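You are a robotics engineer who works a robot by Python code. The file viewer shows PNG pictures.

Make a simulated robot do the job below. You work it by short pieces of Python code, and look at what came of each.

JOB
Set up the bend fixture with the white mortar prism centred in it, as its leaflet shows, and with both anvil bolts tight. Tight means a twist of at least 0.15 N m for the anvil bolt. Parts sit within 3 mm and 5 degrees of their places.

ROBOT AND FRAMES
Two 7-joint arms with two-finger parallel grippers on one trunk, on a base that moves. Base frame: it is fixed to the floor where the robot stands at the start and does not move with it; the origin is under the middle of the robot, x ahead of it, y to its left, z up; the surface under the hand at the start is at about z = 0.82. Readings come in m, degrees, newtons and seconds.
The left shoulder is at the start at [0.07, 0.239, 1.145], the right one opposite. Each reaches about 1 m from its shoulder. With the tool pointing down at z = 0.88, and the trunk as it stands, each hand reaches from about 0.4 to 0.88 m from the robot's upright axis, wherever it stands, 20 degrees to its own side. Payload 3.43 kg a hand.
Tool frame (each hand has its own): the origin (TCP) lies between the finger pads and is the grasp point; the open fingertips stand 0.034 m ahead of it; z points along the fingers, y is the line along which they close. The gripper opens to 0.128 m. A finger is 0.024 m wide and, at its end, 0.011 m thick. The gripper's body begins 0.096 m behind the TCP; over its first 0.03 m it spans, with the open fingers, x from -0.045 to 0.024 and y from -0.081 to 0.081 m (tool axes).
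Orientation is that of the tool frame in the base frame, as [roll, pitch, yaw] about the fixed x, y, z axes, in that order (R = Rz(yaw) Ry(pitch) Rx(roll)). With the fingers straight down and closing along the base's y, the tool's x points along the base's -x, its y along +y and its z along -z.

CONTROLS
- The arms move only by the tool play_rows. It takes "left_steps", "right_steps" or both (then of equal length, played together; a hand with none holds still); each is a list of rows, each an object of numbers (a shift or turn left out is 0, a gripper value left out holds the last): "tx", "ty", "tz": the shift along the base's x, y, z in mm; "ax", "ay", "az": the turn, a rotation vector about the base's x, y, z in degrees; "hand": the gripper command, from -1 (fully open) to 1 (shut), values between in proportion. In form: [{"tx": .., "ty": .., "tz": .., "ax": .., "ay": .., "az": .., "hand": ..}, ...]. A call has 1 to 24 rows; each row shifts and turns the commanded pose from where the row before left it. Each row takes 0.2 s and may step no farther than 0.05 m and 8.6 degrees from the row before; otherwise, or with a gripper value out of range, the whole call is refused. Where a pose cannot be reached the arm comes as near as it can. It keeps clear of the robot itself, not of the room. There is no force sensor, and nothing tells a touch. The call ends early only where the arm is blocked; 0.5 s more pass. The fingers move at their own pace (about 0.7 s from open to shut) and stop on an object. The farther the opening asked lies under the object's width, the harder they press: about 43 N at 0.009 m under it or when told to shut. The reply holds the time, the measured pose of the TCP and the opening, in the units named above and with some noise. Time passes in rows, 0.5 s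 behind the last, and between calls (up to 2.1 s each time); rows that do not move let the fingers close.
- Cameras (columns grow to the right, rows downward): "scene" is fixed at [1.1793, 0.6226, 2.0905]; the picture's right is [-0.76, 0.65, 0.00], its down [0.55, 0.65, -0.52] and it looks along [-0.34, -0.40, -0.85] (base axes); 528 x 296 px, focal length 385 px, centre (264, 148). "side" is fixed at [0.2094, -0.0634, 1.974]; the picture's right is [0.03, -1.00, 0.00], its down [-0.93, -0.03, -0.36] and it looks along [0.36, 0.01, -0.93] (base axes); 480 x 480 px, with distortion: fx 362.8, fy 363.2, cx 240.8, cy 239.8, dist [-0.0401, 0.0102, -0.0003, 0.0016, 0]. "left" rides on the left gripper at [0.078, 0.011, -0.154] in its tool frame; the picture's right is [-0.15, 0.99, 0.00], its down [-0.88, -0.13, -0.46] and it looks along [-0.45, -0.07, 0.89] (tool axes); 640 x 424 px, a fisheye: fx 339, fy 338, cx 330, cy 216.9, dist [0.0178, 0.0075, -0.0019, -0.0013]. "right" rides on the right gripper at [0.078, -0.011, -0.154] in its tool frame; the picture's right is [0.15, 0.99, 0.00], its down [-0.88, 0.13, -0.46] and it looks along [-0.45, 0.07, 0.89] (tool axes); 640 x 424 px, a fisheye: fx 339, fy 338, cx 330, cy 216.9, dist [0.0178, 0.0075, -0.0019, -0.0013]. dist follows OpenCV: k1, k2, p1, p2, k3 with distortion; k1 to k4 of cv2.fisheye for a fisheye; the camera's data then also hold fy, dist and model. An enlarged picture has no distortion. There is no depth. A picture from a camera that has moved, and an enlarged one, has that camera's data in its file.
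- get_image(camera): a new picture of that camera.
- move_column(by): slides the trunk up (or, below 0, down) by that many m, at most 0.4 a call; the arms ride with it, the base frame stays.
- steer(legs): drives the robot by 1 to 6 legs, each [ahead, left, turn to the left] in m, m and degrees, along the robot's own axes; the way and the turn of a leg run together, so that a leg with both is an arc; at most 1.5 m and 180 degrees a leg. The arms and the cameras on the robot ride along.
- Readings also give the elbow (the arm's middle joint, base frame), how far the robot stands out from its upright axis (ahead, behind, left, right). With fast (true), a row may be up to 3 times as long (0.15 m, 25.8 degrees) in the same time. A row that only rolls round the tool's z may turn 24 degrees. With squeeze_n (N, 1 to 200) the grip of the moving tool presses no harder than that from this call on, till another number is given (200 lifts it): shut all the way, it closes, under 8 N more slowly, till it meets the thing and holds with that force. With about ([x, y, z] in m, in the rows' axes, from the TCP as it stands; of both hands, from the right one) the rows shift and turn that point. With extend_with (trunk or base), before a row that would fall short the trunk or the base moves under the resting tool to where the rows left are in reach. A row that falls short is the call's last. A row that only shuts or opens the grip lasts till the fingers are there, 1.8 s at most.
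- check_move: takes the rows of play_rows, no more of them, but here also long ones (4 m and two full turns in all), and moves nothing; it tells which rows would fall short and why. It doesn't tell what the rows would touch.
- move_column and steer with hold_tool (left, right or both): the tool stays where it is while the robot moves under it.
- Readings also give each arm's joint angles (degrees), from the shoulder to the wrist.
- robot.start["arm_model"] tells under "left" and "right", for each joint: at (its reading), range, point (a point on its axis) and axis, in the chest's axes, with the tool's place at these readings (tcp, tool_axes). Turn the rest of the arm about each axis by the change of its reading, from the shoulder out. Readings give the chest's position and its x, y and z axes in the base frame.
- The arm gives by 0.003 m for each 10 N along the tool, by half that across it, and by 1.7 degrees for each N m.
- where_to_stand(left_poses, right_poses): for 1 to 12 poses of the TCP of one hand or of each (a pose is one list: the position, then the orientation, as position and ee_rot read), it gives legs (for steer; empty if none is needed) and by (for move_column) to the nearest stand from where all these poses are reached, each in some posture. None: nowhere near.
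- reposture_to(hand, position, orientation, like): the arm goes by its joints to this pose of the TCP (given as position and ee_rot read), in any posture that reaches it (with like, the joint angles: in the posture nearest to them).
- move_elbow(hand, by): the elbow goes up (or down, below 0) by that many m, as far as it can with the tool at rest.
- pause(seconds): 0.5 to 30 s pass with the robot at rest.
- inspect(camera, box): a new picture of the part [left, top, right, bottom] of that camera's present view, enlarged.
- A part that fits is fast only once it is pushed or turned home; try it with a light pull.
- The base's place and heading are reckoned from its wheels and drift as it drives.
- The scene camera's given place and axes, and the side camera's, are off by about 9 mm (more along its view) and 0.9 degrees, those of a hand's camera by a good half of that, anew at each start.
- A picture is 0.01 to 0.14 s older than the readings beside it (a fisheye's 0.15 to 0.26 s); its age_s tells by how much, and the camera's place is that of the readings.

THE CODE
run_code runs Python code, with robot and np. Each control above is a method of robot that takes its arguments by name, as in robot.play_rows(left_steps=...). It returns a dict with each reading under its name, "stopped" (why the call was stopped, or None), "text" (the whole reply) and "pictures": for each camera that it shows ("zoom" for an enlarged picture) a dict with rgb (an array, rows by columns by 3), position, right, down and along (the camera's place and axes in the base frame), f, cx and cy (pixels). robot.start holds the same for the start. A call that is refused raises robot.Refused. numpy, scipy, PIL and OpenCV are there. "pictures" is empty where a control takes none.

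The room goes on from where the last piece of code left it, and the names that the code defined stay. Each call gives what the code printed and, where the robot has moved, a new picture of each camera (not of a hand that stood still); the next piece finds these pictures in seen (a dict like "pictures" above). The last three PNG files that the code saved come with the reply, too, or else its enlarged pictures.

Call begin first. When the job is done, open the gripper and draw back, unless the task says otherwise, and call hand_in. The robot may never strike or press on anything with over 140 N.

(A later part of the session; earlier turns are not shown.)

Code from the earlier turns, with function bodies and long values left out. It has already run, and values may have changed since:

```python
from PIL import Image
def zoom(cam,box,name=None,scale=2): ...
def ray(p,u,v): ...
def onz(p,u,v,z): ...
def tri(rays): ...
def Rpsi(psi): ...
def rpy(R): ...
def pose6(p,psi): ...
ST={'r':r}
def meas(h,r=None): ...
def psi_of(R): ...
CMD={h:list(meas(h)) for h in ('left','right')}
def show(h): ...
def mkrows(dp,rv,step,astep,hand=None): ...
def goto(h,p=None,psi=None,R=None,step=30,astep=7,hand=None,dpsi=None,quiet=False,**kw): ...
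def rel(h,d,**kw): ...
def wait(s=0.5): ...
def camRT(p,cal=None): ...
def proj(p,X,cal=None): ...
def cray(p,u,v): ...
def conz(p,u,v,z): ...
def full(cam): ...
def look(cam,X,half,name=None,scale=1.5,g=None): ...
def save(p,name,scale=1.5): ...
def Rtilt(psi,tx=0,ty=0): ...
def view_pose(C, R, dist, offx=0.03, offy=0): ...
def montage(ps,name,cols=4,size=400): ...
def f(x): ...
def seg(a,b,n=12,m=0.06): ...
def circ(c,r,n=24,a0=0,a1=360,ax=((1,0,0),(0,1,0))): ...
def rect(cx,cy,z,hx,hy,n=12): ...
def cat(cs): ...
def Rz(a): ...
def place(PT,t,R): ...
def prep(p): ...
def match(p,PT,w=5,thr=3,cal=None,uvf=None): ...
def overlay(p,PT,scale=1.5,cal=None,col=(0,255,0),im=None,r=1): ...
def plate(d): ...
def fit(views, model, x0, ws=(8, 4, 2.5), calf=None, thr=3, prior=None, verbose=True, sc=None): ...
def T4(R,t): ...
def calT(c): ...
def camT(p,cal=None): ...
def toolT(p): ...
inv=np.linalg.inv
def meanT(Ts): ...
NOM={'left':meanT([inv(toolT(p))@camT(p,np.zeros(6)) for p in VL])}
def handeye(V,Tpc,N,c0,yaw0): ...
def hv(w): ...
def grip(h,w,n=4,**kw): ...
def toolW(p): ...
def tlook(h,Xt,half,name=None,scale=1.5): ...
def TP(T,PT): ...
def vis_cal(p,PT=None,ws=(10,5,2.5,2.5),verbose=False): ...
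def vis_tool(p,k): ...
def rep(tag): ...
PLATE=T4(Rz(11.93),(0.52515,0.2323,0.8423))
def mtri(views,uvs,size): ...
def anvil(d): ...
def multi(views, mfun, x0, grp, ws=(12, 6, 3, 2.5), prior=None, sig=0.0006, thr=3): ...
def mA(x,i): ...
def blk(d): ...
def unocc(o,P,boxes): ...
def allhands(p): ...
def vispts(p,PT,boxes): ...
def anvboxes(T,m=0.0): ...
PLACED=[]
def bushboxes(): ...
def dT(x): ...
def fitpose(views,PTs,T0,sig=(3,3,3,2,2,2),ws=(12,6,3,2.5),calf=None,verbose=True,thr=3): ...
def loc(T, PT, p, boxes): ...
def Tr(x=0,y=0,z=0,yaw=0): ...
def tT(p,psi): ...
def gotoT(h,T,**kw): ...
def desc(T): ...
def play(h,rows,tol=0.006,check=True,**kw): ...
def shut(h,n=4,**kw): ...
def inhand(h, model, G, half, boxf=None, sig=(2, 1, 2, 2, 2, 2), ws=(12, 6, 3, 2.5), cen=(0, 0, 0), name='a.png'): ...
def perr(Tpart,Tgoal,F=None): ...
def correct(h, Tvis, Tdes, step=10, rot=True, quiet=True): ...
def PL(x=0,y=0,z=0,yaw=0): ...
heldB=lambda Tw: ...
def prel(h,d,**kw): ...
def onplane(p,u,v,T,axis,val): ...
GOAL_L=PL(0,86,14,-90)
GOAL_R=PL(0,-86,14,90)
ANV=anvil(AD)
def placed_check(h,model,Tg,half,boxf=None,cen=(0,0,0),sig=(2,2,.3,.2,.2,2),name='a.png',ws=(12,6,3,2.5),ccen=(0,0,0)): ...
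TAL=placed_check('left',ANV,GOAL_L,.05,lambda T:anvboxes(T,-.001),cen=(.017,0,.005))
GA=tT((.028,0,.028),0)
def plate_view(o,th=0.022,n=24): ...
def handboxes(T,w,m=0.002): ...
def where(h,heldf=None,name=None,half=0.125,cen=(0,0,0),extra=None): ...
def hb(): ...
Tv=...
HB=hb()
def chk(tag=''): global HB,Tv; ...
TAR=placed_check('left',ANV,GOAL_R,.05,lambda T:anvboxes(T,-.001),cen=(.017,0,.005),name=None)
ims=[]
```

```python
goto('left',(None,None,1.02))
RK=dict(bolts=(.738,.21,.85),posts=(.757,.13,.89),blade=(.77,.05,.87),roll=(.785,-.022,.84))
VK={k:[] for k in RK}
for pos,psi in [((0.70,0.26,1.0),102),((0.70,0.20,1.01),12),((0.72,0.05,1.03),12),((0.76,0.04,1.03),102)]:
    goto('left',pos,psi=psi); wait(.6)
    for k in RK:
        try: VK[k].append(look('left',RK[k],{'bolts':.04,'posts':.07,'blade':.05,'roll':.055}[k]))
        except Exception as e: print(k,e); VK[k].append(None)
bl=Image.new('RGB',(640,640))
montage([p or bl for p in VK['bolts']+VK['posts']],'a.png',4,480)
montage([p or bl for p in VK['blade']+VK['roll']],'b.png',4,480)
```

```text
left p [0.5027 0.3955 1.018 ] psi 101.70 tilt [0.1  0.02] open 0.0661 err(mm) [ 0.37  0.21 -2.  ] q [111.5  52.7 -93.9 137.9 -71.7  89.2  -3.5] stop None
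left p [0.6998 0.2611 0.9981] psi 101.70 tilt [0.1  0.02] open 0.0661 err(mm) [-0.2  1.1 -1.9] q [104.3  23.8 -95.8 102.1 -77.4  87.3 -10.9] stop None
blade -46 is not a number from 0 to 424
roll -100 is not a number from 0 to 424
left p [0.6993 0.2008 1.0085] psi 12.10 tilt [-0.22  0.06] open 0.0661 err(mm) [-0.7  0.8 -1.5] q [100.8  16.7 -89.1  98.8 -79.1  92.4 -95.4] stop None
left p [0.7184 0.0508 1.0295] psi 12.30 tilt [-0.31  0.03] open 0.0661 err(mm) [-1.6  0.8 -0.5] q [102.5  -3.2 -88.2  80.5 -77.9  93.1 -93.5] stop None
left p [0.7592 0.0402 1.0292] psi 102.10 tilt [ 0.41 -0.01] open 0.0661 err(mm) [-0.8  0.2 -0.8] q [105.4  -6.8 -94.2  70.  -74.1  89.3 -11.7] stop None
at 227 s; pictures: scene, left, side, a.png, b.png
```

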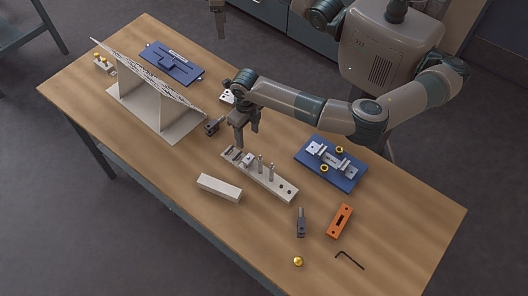

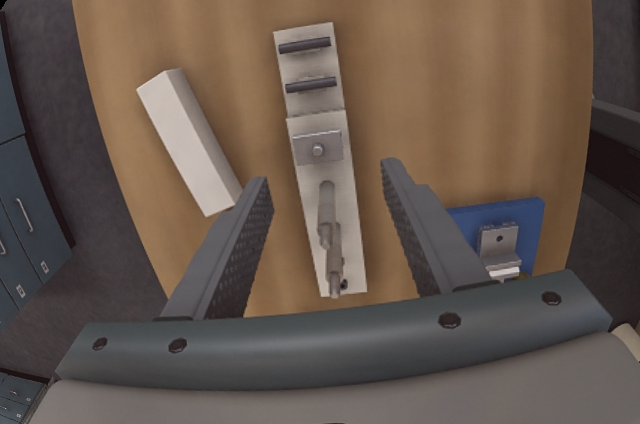

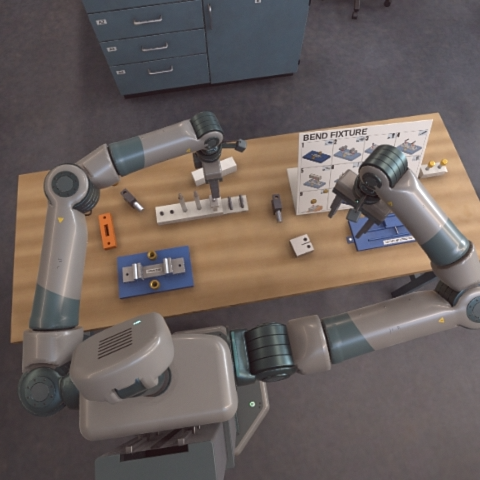

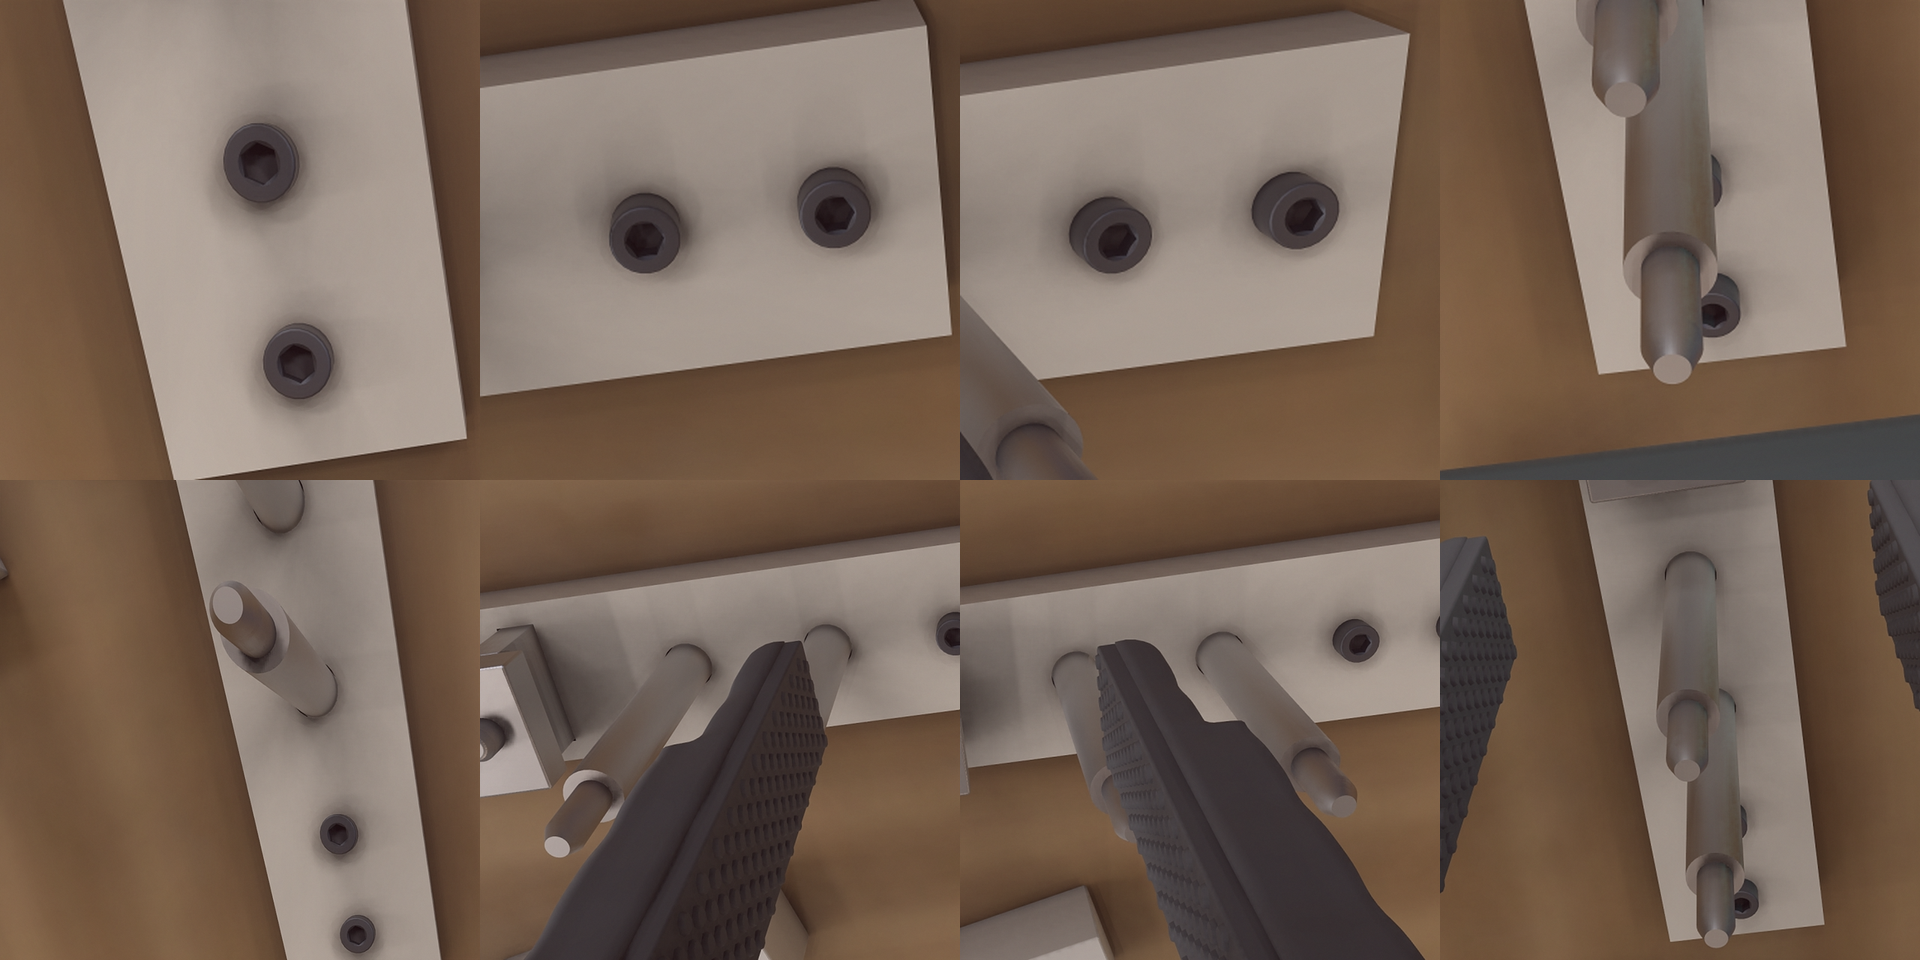

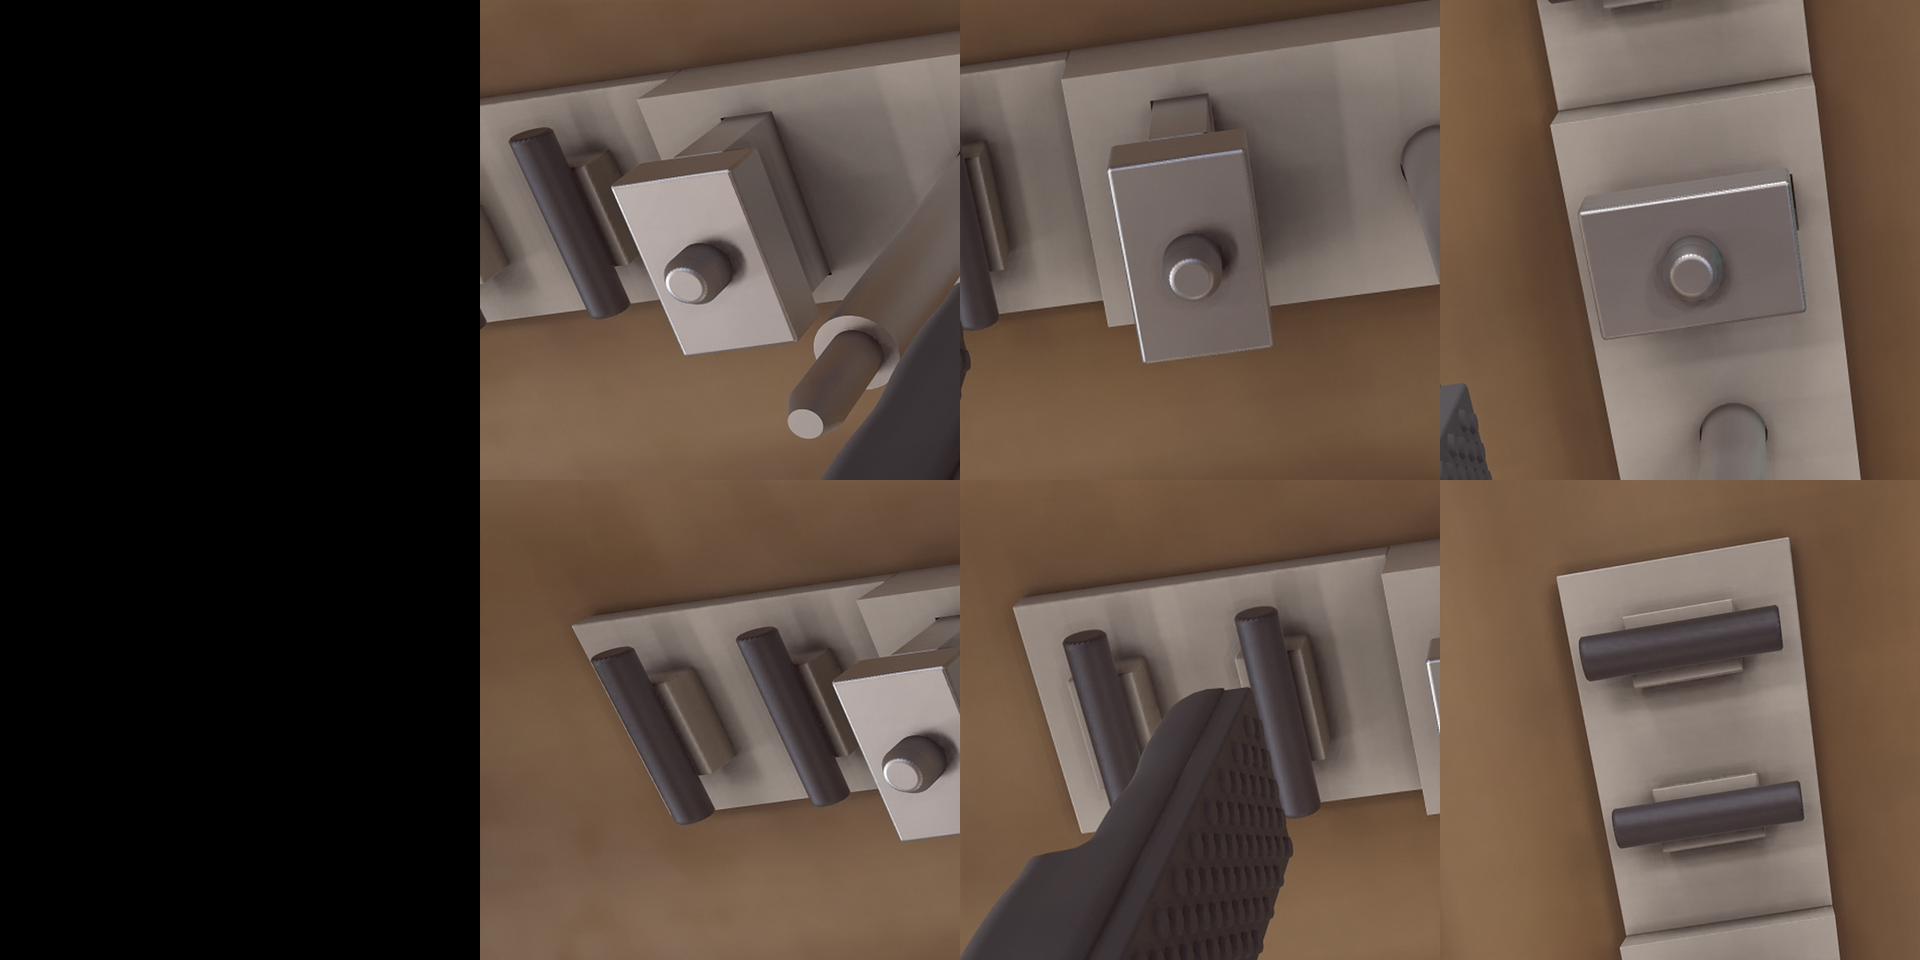

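```python
def mt(n,views,uvs,size=480):
    X,e=mtri(views,uvs,size); print(n,(X*1000).round(1),e); return X
b2=mt('bolt2',VK['bolts'],[(259,162),(644,239),(1118,241),None])
b1=mt('bolt1',VK['bolts'],[(297,364),(835,214),(1304,216),(1714,315)])
rc1=mt('rack corner near',VK['bolts'],[(466,438),(926,25),(1409,33),(1846,346)])
rc2=mt('rack corner far',VK['bolts'],[None,(951,334),(1374,335),(1599,374)])
p1=mt('post1 tip',VK['posts'],[(227,607),None,(1344,804),(1716,938)])
p2=mt('post2 tip',VK['posts'],[None,(557,846),None,(1687,770)])
s1=mt('post1 shoulder',VK['posts'],[(256,640),None,(1310,760),(1715,872)])
s2=mt('post2 shoulder',VK['posts'],[None,(593,796),None,(1688,714)])
bt=mt('blade pin',VK['blade'],[None,(686,286),(1191,279),(1691,275)])
bc=[mt('blade c',VK['blade'],[None,a,b,c_]) for a,b,c_ in [((612,187),(1109,171),(1787,182)),((730,170),(1242,151),(1804,311)),((795,341),(1272,346),(1604,339)),((686,354),(1144,362),(1581,213))]]
r2=mt('roller2 near end',VK['roll'],[None,(612,657),(1084,640),(1779,627)])
r1=mt('roller1 near end',VK['roll'],[None,(757,637),(1256,616),(1800,801)])
r1f=mt('roller1 far end',VK['roll'],[None,(830,792),(1300,803),(1620,828)])
r2f=mt('roller2 far end',VK['roll'],[None,(694,811),None,(1588,658)])
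lo=mt('low rack corner',VK['roll'],[None,(572,626),(1013,607),(1789,538)])
print([np.linalg.norm(bc[i]-bc[i-1]) for i in range(4)],np.linalg.norm(r1-r1f),np.linalg.norm(r2-r2f))
```

```text
bolt2 [736.5 195.1 854. ] [1.2 1.1 0.6]
bolt1 [729.1 229.3 853.7] [1.1 1.4 0.4 0.6]
rack corner near [695.8 242.7 845.7] [1.2 1.3 0.5 0.3]
rack corner far [754.4 256.  845.1] [1.  0.5 0.5]
post1 tip [745.6 150.9 964.7] [0.8 0.8 0.2]
post2 tip [756.4 102.5 964.3] [0.6 0.6]
post1 shoulder [745.7 151.7 937.1] [0.8 0.7 0.4]
post2 shoulder [756.6 102.1 938.8] [0.8 0.8]
blade pin [768.   48.5 894.6] [0.9 0.4 0.5]
blade c [749.9  31.  884.7] [0.8 0.1 0.6]
blade c [744.1  57.3 884.6] [0.8 0.5 0.5]
blade c [785.9  66.4 885.3] [0.9 0.4 0.5]
blade c [791.5  40.  884.7] [1.  0.3 0.7]
roller2 near end [763.9 -49.3 845. ] [1.2 0.3 0.9]
roller1 near end [755.7 -10.  844.7] [1.2 0.4 0.8]
roller1 far end [802.4  -0.4 843.2] [0.6 0.4 0.2]
roller2 far end [810.9 -39.5 843.8] [0.5 0.5]
low rack corner [762.5 -69.8 829.1] [1.  0.5 0.6]
[np.float64(0.04256962438013549), np.float64(0.026991904922028912), np.float64(0.042814756975165735), np.float64(0.026939204099759077)] 0.04776930060549274 0.04803097519961017
at 227 s; pictures: none, as the robot has not moved
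```

```python
def cylsil(o,r,z0,z1,top='far',bot='near',n=12,nl=5,c=(0,0),lines=True):
    dx,dy=o[0]-c[0],o[1]-c[1]; D=np.hypot(dx,dy); a=np.degrees(np.arctan2(dy,dx)); b=np.degrees(np.arccos(min(1,r/D)))
    cs=[]
    if lines:
        for s in(-1,1):
            q=np.radians(a+s*b); x,y=c[0]+r*np.cos(q),c[1]+r*np.sin(q); cs.append(seg((x,y,z0),(x,y,z1),nl,.12))
    if top=='far': cs.append(circ((*c,z1),r,n,a+b+5,a+360-b-5))
    if top=='all': cs.append(circ((*c,z1),r,2*n))
    if bot=='near': cs.append(circ((*c,z0),r,n,a-b+5,a+b-5))
    return cs
def ocam(p,T,k=None): return (inv(T)@np.r_[camRT(p,k)[1],1])[:3]
def hexm(a,z=0,R=.00352,n=4):
    v=[(R*np.cos(np.radians(a+60*i)),R*np.sin(np.radians(a+60*i)),z) for i in range(7)]
    return [seg(v[i],v[i+1],n,.2) for i in range(6)]
def headm(o): return cat(cylsil(o,.0065,-.008,-.0004,n=16))   # origin: head top centre
TB1=Tr(.7291,.2293,.8538); TB2=Tr(.7365,.1951,.8538)
goto('left',(0.70,0.24,1.03),psi=30); grip('left',0.024)
goto('left',(.7291,.2293,.93),psi=30,step=20); goto('left',(None,None,.8538+.034+.008),step=10); wait(.5)
p=look('left',TB1[:3,3],.022)
m=loc(TB1,headm(ocam(p,TB1)),p,allhands(p))
T,x=fitpose([p],[m],TB1,sig=(2,2,.3,.01,.01,.01),ws=(25,12,6,3)); print(x,desc(inv(toolW(p))@T))
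overlay(p,TP(T,m),1.5).save('a.png'); Tsee=toolW(p)
```

```text
left p [0.6984 0.2399 1.0294] psi 29.70 tilt [ 0.1  -0.17] open 0.0661 err(mm) [-1.6 -0.1 -0.6] q [103.1  21.6 -89.5 100.5 -77.2  92.7 -81. ] stop None
left p [0.7289 0.228  0.9304] psi 29.70 tilt [-0.27  0.07] open 0.0236 err(mm) [-0.2 -1.3  0.4] q [ 94.8  18.7 -93.8  95.8 -85.6  87.4 -83.4] stop None
left p [0.7277 0.229  0.8948] psi 29.70 tilt [-0.22 -0.01] open 0.0236 err(mm) [-1.4 -0.3 -1. ] q [ 92.1  18.6 -96.   96.  -88.6  84.5 -83.1] stop None
n 47 med|r| 0.21 px inl 0.89
[ 0.8971 -0.2204  0.1239  0.0001  0.0001 -0.    ] p [-1.52  0.08 41.2 ] yaw -150.29 tilt [0.15 0.1 ]
at 235 s; pictures: scene, left, side, a.png
```

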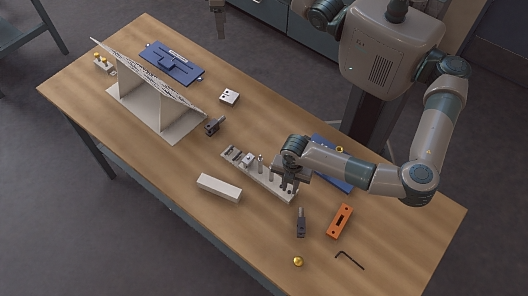

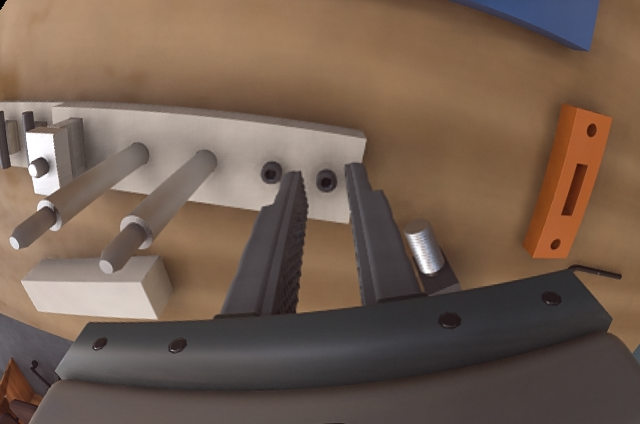

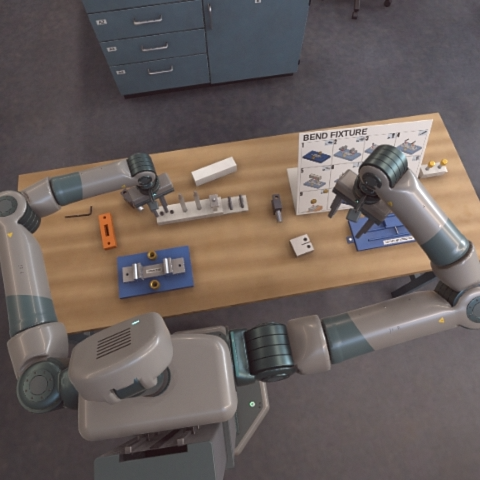

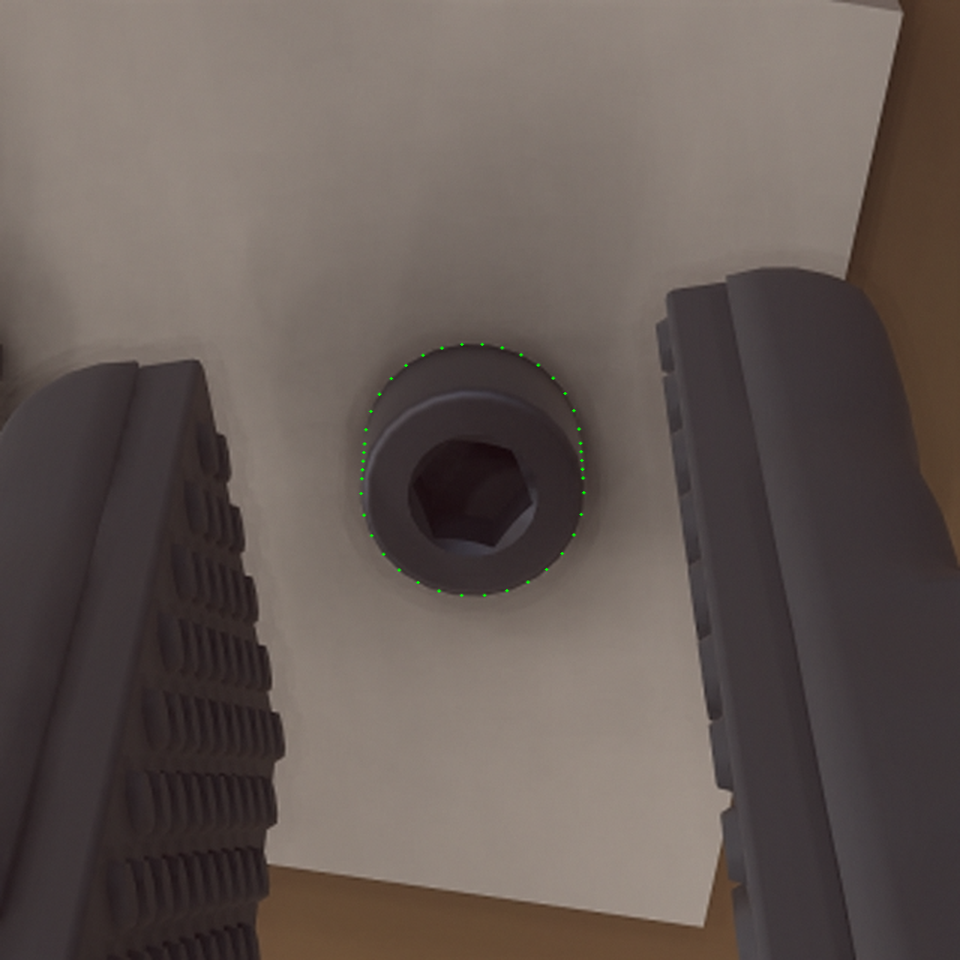

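```python
def seehead(h,T0,name='a.png',sigz=.3,ws=(25,12,6,3),k=None):
    p=look(h,T0[:3,3],.022)
    m=loc(T0,headm(ocam(p,T0,k)),p,allhands(p))
    T,x=fitpose([p],[m],T0,sig=(2,2,sigz,.01,.01,.01),ws=ws,verbose=False)
    if name: overlay(p,TP(T,m),1.5).save(name)
    return T,toolW(p)
TB1=T.copy()
correct('left',Tsee,tT(T[:3,3]+[0,0,.031],30),step=5); wait(.5)
for i in range(4):
    T,Tsee=seehead('left',TB1,sigz=.01); print('head in tool',(inv(Tsee)@T)[:3,3]*1000,'cmd z',CMD['left'][0][2],'cam z',Tsee[2,3])
    T2,_=seehead('left',TB1,sigz=5,name=None); print('   free depth',(inv(Tsee)@T2)[:3,3]*1000)
    if i<3: rel('left',(0,0,-1.5),quiet=True); wait(.5)
```

```text
head in tool [-0.2159 -0.7606 31.5327] cmd z 0.8856003965609244 cam z 0.8854546093231127
   free depth [-0.2111 -0.7598 31.5201]
head in tool [ 0.4762 -0.3577 29.5549] cmd z 0.8841003965609244 cam z 0.8834779479761271
   free depth [ 0.4102 -0.3696 29.7179]
head in tool [-0.0397 -0.384  27.3512] cmd z 0.8826003965609245 cam z 0.8812727470991394
   free depth [-0.2586 -0.4294 27.9158]
head in tool [-0.0031 -0.2145 27.0184] cmd z 0.8811003965609245 cam z 0.8809413119770979
   free depth [-0.0012 -0.2126 27.0134]
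at 240 s; pictures: scene, left, side, a.png
```

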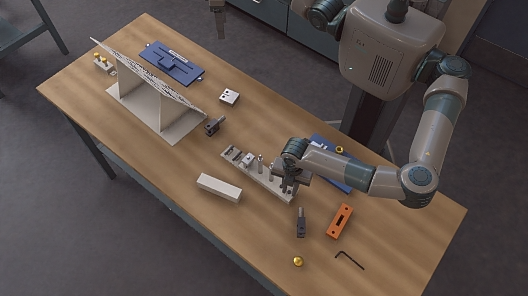

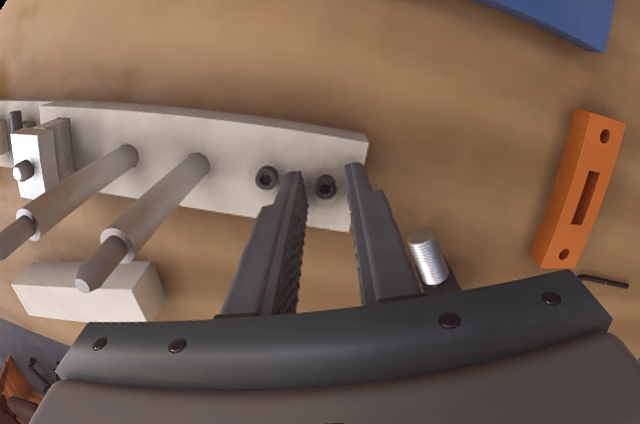

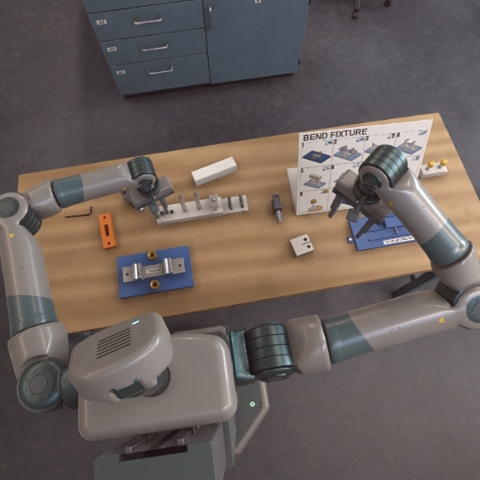

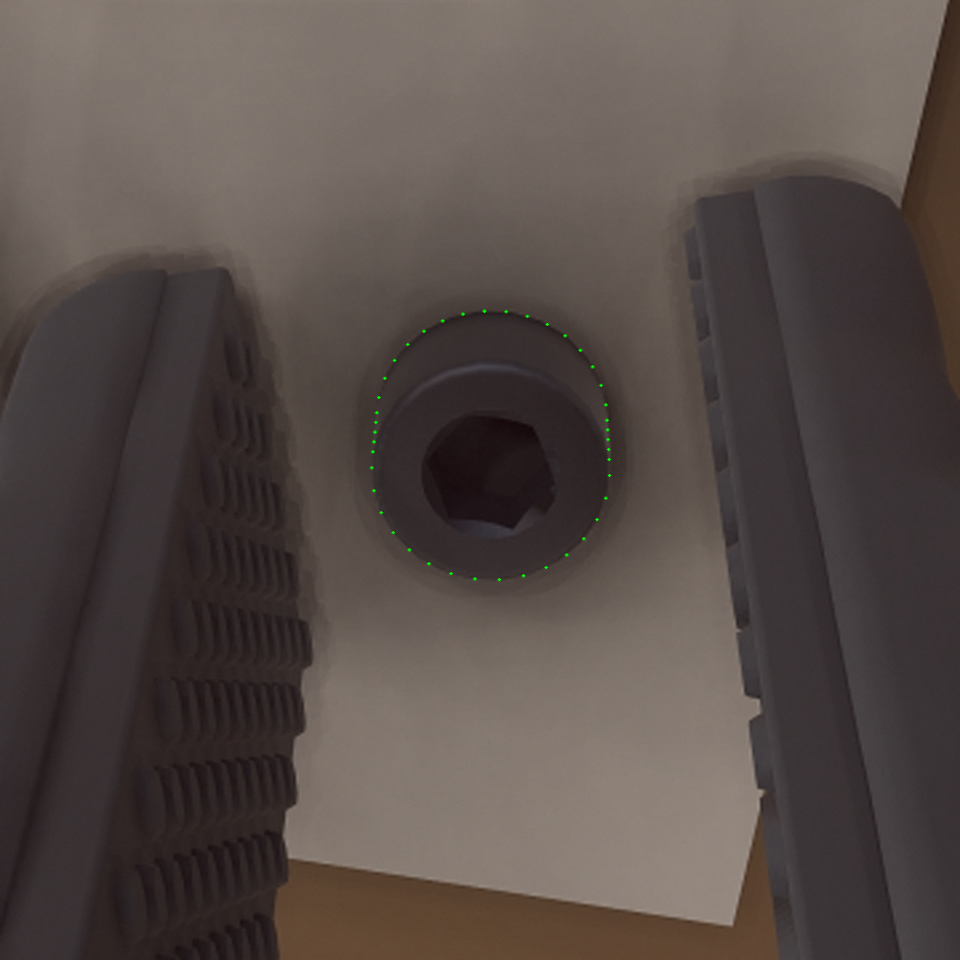

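```python
shut('left',squeeze_n=30); show('left')
T,Tsee=seehead('left',TB1,sigz=.01,name=None); print('head in tool',(inv(Tsee)@T)[:3,3]*1000)
rel('left',(0,0,30),step=4); rel('left',(0,0,30),step=15); wait(.5)
p=tlook('left',(0,0,.04),.02,'a.png')
```

```text
left p [0.7298 0.2304 0.8806] psi 30.30 tilt [-0.04 -0.14] open 0.0119 err(mm) [-0.45  0.27 -0.5 ] q [ 90.8  18.8 -96.5  95.8 -89.9  83.4 -82.8] stop None
head in tool [ 0.3642  0.0036 26.0158]
left p [0.7293 0.2312 0.911 ] psi 30.30 tilt [-0.04 -0.14] open 0.0119 err(mm) [-0.95  1.07 -0.1 ] q [ 93.1  18.9 -94.9  96.1 -87.5  85.6 -82.8] stop None
left p [0.7296 0.2303 0.9407] psi 30.30 tilt [-0.04 -0.14] open 0.0119 err(mm) [-0.65  0.17 -0.4 ] q [ 95.2  19.  -93.4  95.9 -85.3  87.6 -83.1] stop None
at 245 s; pictures: scene, left, side, a.png
```

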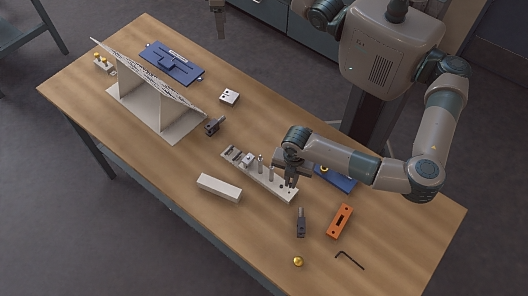

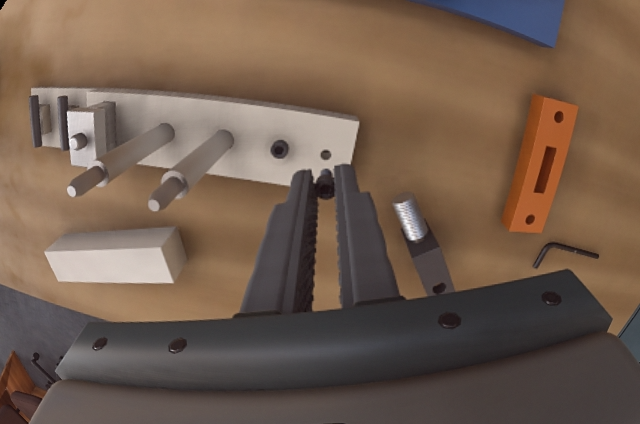

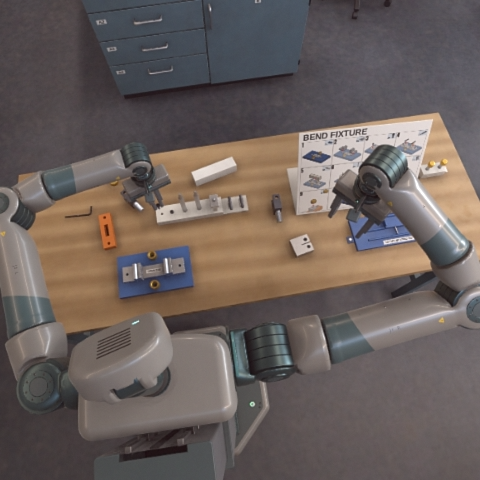

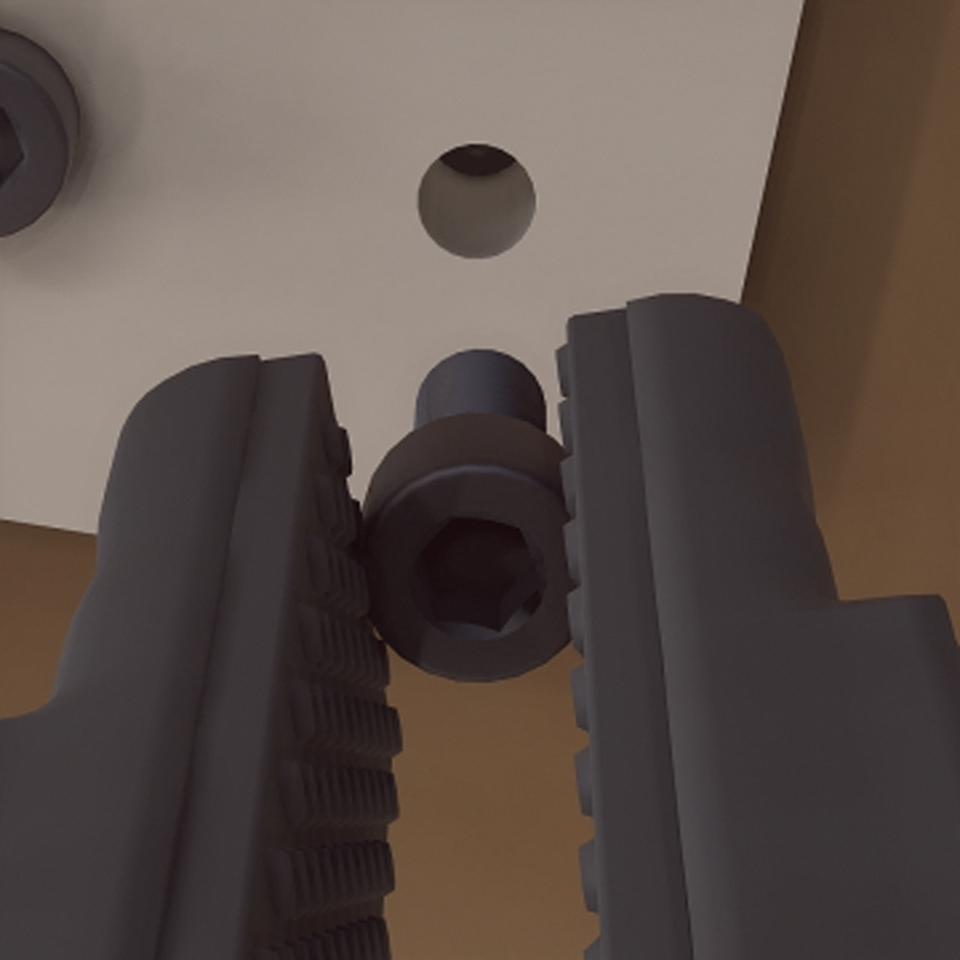

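```python
FLIP=T4(np.diag([-1.,1,-1]),(0,0,0))
def boltm(o,L): return cat(cylsil(o,.0065,-.008,-.0004,n=16,lines=False)+cylsil(o,.004,-.008-L,-.008-L+.004,top=None,n=16,nl=3))
def bolt_inhand(h='left',z=.027,L=None,name='a.png'):
    p=tlook(h,(0,0,.04),.02); Tw=toolW(p); T0=Tw@Tr(0,0,z)@FLIP; o=ocam(p,T0); B=allhands(p)
    hm=loc(T0,cat(cylsil(o,.0065,-.008,-.0004,n=20,lines=False)),p,B)
    T,x=fitpose([p],[hm],T0,sig=(2,2,.01,.01,.01,.01),ws=(20,10,5,3),verbose=False)
    if L is None:
        Lx=fit([p],lambda x,i:TP(T@Tr(0,x[1],0),cat(cylsil(o,.004,-.008-x[0],-.004-x[0],top=None,n=16,nl=3))),[.020,0],ws=(25,12,6,3)); print('L',Lx*1000); Lf=Lx[0]; tip=T@Tr(0,Lx[1],-.008-Lf)
    else:
        Lf=L; sm=cat(cylsil(o,.004,-.008-L,-.004-L,top=None,n=16,nl=3))
        T2,x=fitpose([p],[sm],T,sig=(2,2,.01,.01,.01,.01),ws=(15,8,4,3),verbose=False); tip=T2@Tr(0,0,-.008-L)
    if name: overlay(p,cat([TP(T,hm),TP(tip,cat(cylsil(o,.004,0,.004,top=None,n=16,nl=3)))]),1.5).save(name)
    a,b=(inv(Tw)@T)[:3,3],(inv(Tw)@tip)[:3,3]; print('head in tool',a*1000,'tip',b*1000); return a,b
bolt_inhand()
X=CMD['left'][0]+[0,0,-.04]
montage([look('scene',X,.06),look('side',X,.06)],'b.png',2,700)
```

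```text
n 22 med|r| 0.15 px inl 1.00
L [17.9965  0.1099]
head in tool [-0.0604 -0.0773 26.9996] tip [-0.0603  0.0326 52.996 ]
at 245 s; pictures: a.png, b.png
```

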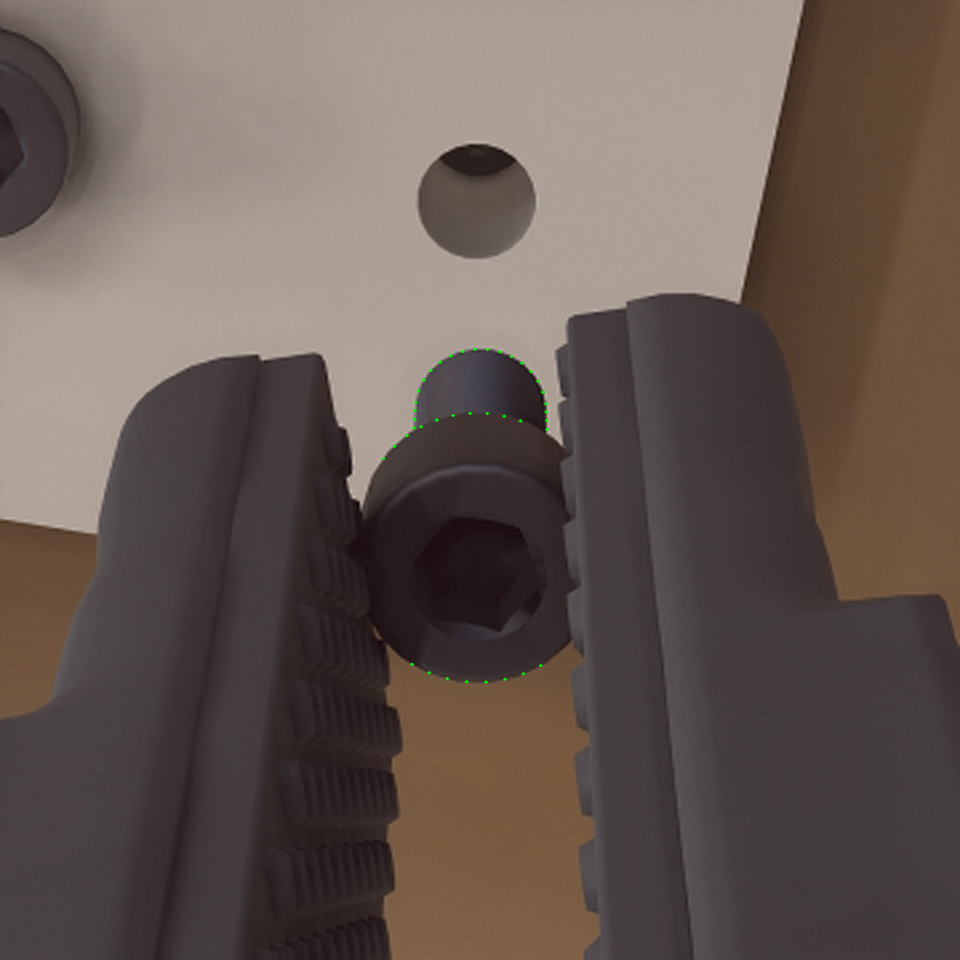

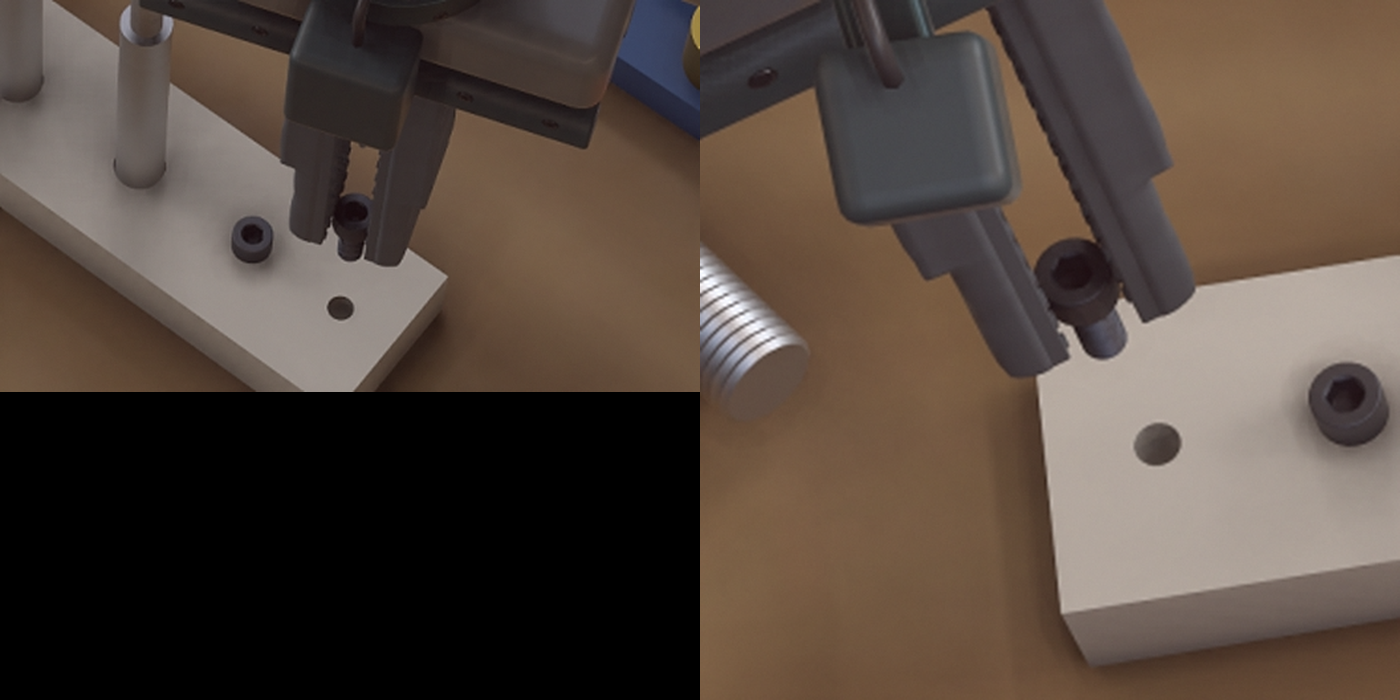

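```python
def anv_extra(): return cat([TP(TAL,ANV),TP(TAR,ANV)])
TAL=PL(0.05,85.95,14,-90.42); TAR=PL(0.25,-85.8,14,90.07)
def boltbox(Tw): return [(Tw,(-.007,-.007,.026),(.007,.007,.055))]
def wh(name=None,cen=(0,.04,0),half=.1,heldf=boltbox):
    import io,contextlib
    with contextlib.redirect_stdout(io.StringIO()) as s_:
        T=where('left',heldf,name,half,cen)
    return T,s_.getvalue().strip()
def pp(T): return (inv(PLATE)@T)[:3,3]*1000
def ptilt(T): return np.degrees((PLATE[:3,:3].T@T[:3,2])[:2])
goto('left',(None,None,0.98))
H=PL(0,86,14+53+12)[:3,3]
goto('left',np.r_[H[:2],0.98],dpsi=102-30); goto('left',H,dpsi=138,step=15)
for i in range(7):
    if i: goto('left',dpsi=-50,astep=20,quiet=True)
    wait(.5); T,s_=wh('w%d.png'%i if i in(0,3,6) else None)
    print('psi %.1f'%psi_of(T[:3,:3]),'vis',pp(T).round(2),'tilt',ptilt(T).round(2),'cmd',pp(T4(CMD['left'][1],CMD['left'][0])).round(2),ptilt(T4(CMD['left'][1],CMD['left'][0])).round(2),'q7',ST['r']['left_joint angles'][6],s_)
```

```text
left p [0.7288 0.23   0.9795] psi 30.30 tilt [-0.04 -0.14] open 0.0119 err(mm) [-1.45 -0.13 -0.5 ] q [ 98.   18.9 -91.4  95.4 -82.4  90.2 -83.4] stop None
left p [0.5047 0.3165 0.9794] psi 102.40 tilt [ 0.04 -0.2 ] open 0.0119 err(mm) [-2.67  0.06 -0.6 ] q [105.5  39.7 -92.7 139.5 -76.9  85.5  11.4] stop None
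left p [0.5064 0.3172 0.9223] psi -119.90 tilt [-0.4   0.11] open 0.0119 err(mm) [-0.97  0.76  1.  ] q [ 104.8   38.1 -105.2  140.4  -86.8   77.4  150.5] stop None
psi -119.9 vis [-1.96 85.14 80.55] tilt [-0.3   0.24] cmd [-0. 86. 79.] [-0.17 -0.05] q7 150.4 n 94 med|r| 0.06 px inl 0.96
psi -169.6 vis [-2.08 84.95 80.17] tilt [0.11 0.14] cmd [-0. 86. 79.] [-0.15  0.1 ] q7 100.9 n 136 med|r| 0.12 px inl 0.91
psi 140.3 vis [-1.51 85.14 80.4 ] tilt [0.09 0.47] cmd [-0. 86. 79.] [-0.02  0.18] q7 51.2 n 128 med|r| 0.12 px inl 0.98
psi 90.3 vis [-1.55 85.26 80.68] tilt [0.33 0.06] cmd [-0. 86. 79.] [0.13 0.13] q7 1.3 n 128 med|r| 0.13 px inl 1.00
psi 40.2 vis [-0.87 85.06 79.81] tilt [-0.22 -0.43] cmd [-0. 86. 79.] [ 0.18 -0.02] q7 -48.8 n 135 med|r| 0.11 px inl 0.97
psi -9.9 vis [-0.74 84.12 80.51] tilt [-0.3   0.01] cmd [-0. 86. 79.] [ 0.1  -0.15] q7 -99.1 n 106 med|r| 0.10 px inl 0.99
psi -59.8 vis [-0.52 84.57 80.19] tilt [-0.84  0.08] cmd [-0. 86. 79.] [-0.05 -0.17] q7 -149.0 n 55 med|r| 0.07 px inl 0.96
at 263 s; pictures: scene, left, side, w0.png, w3.png, w6.png
```

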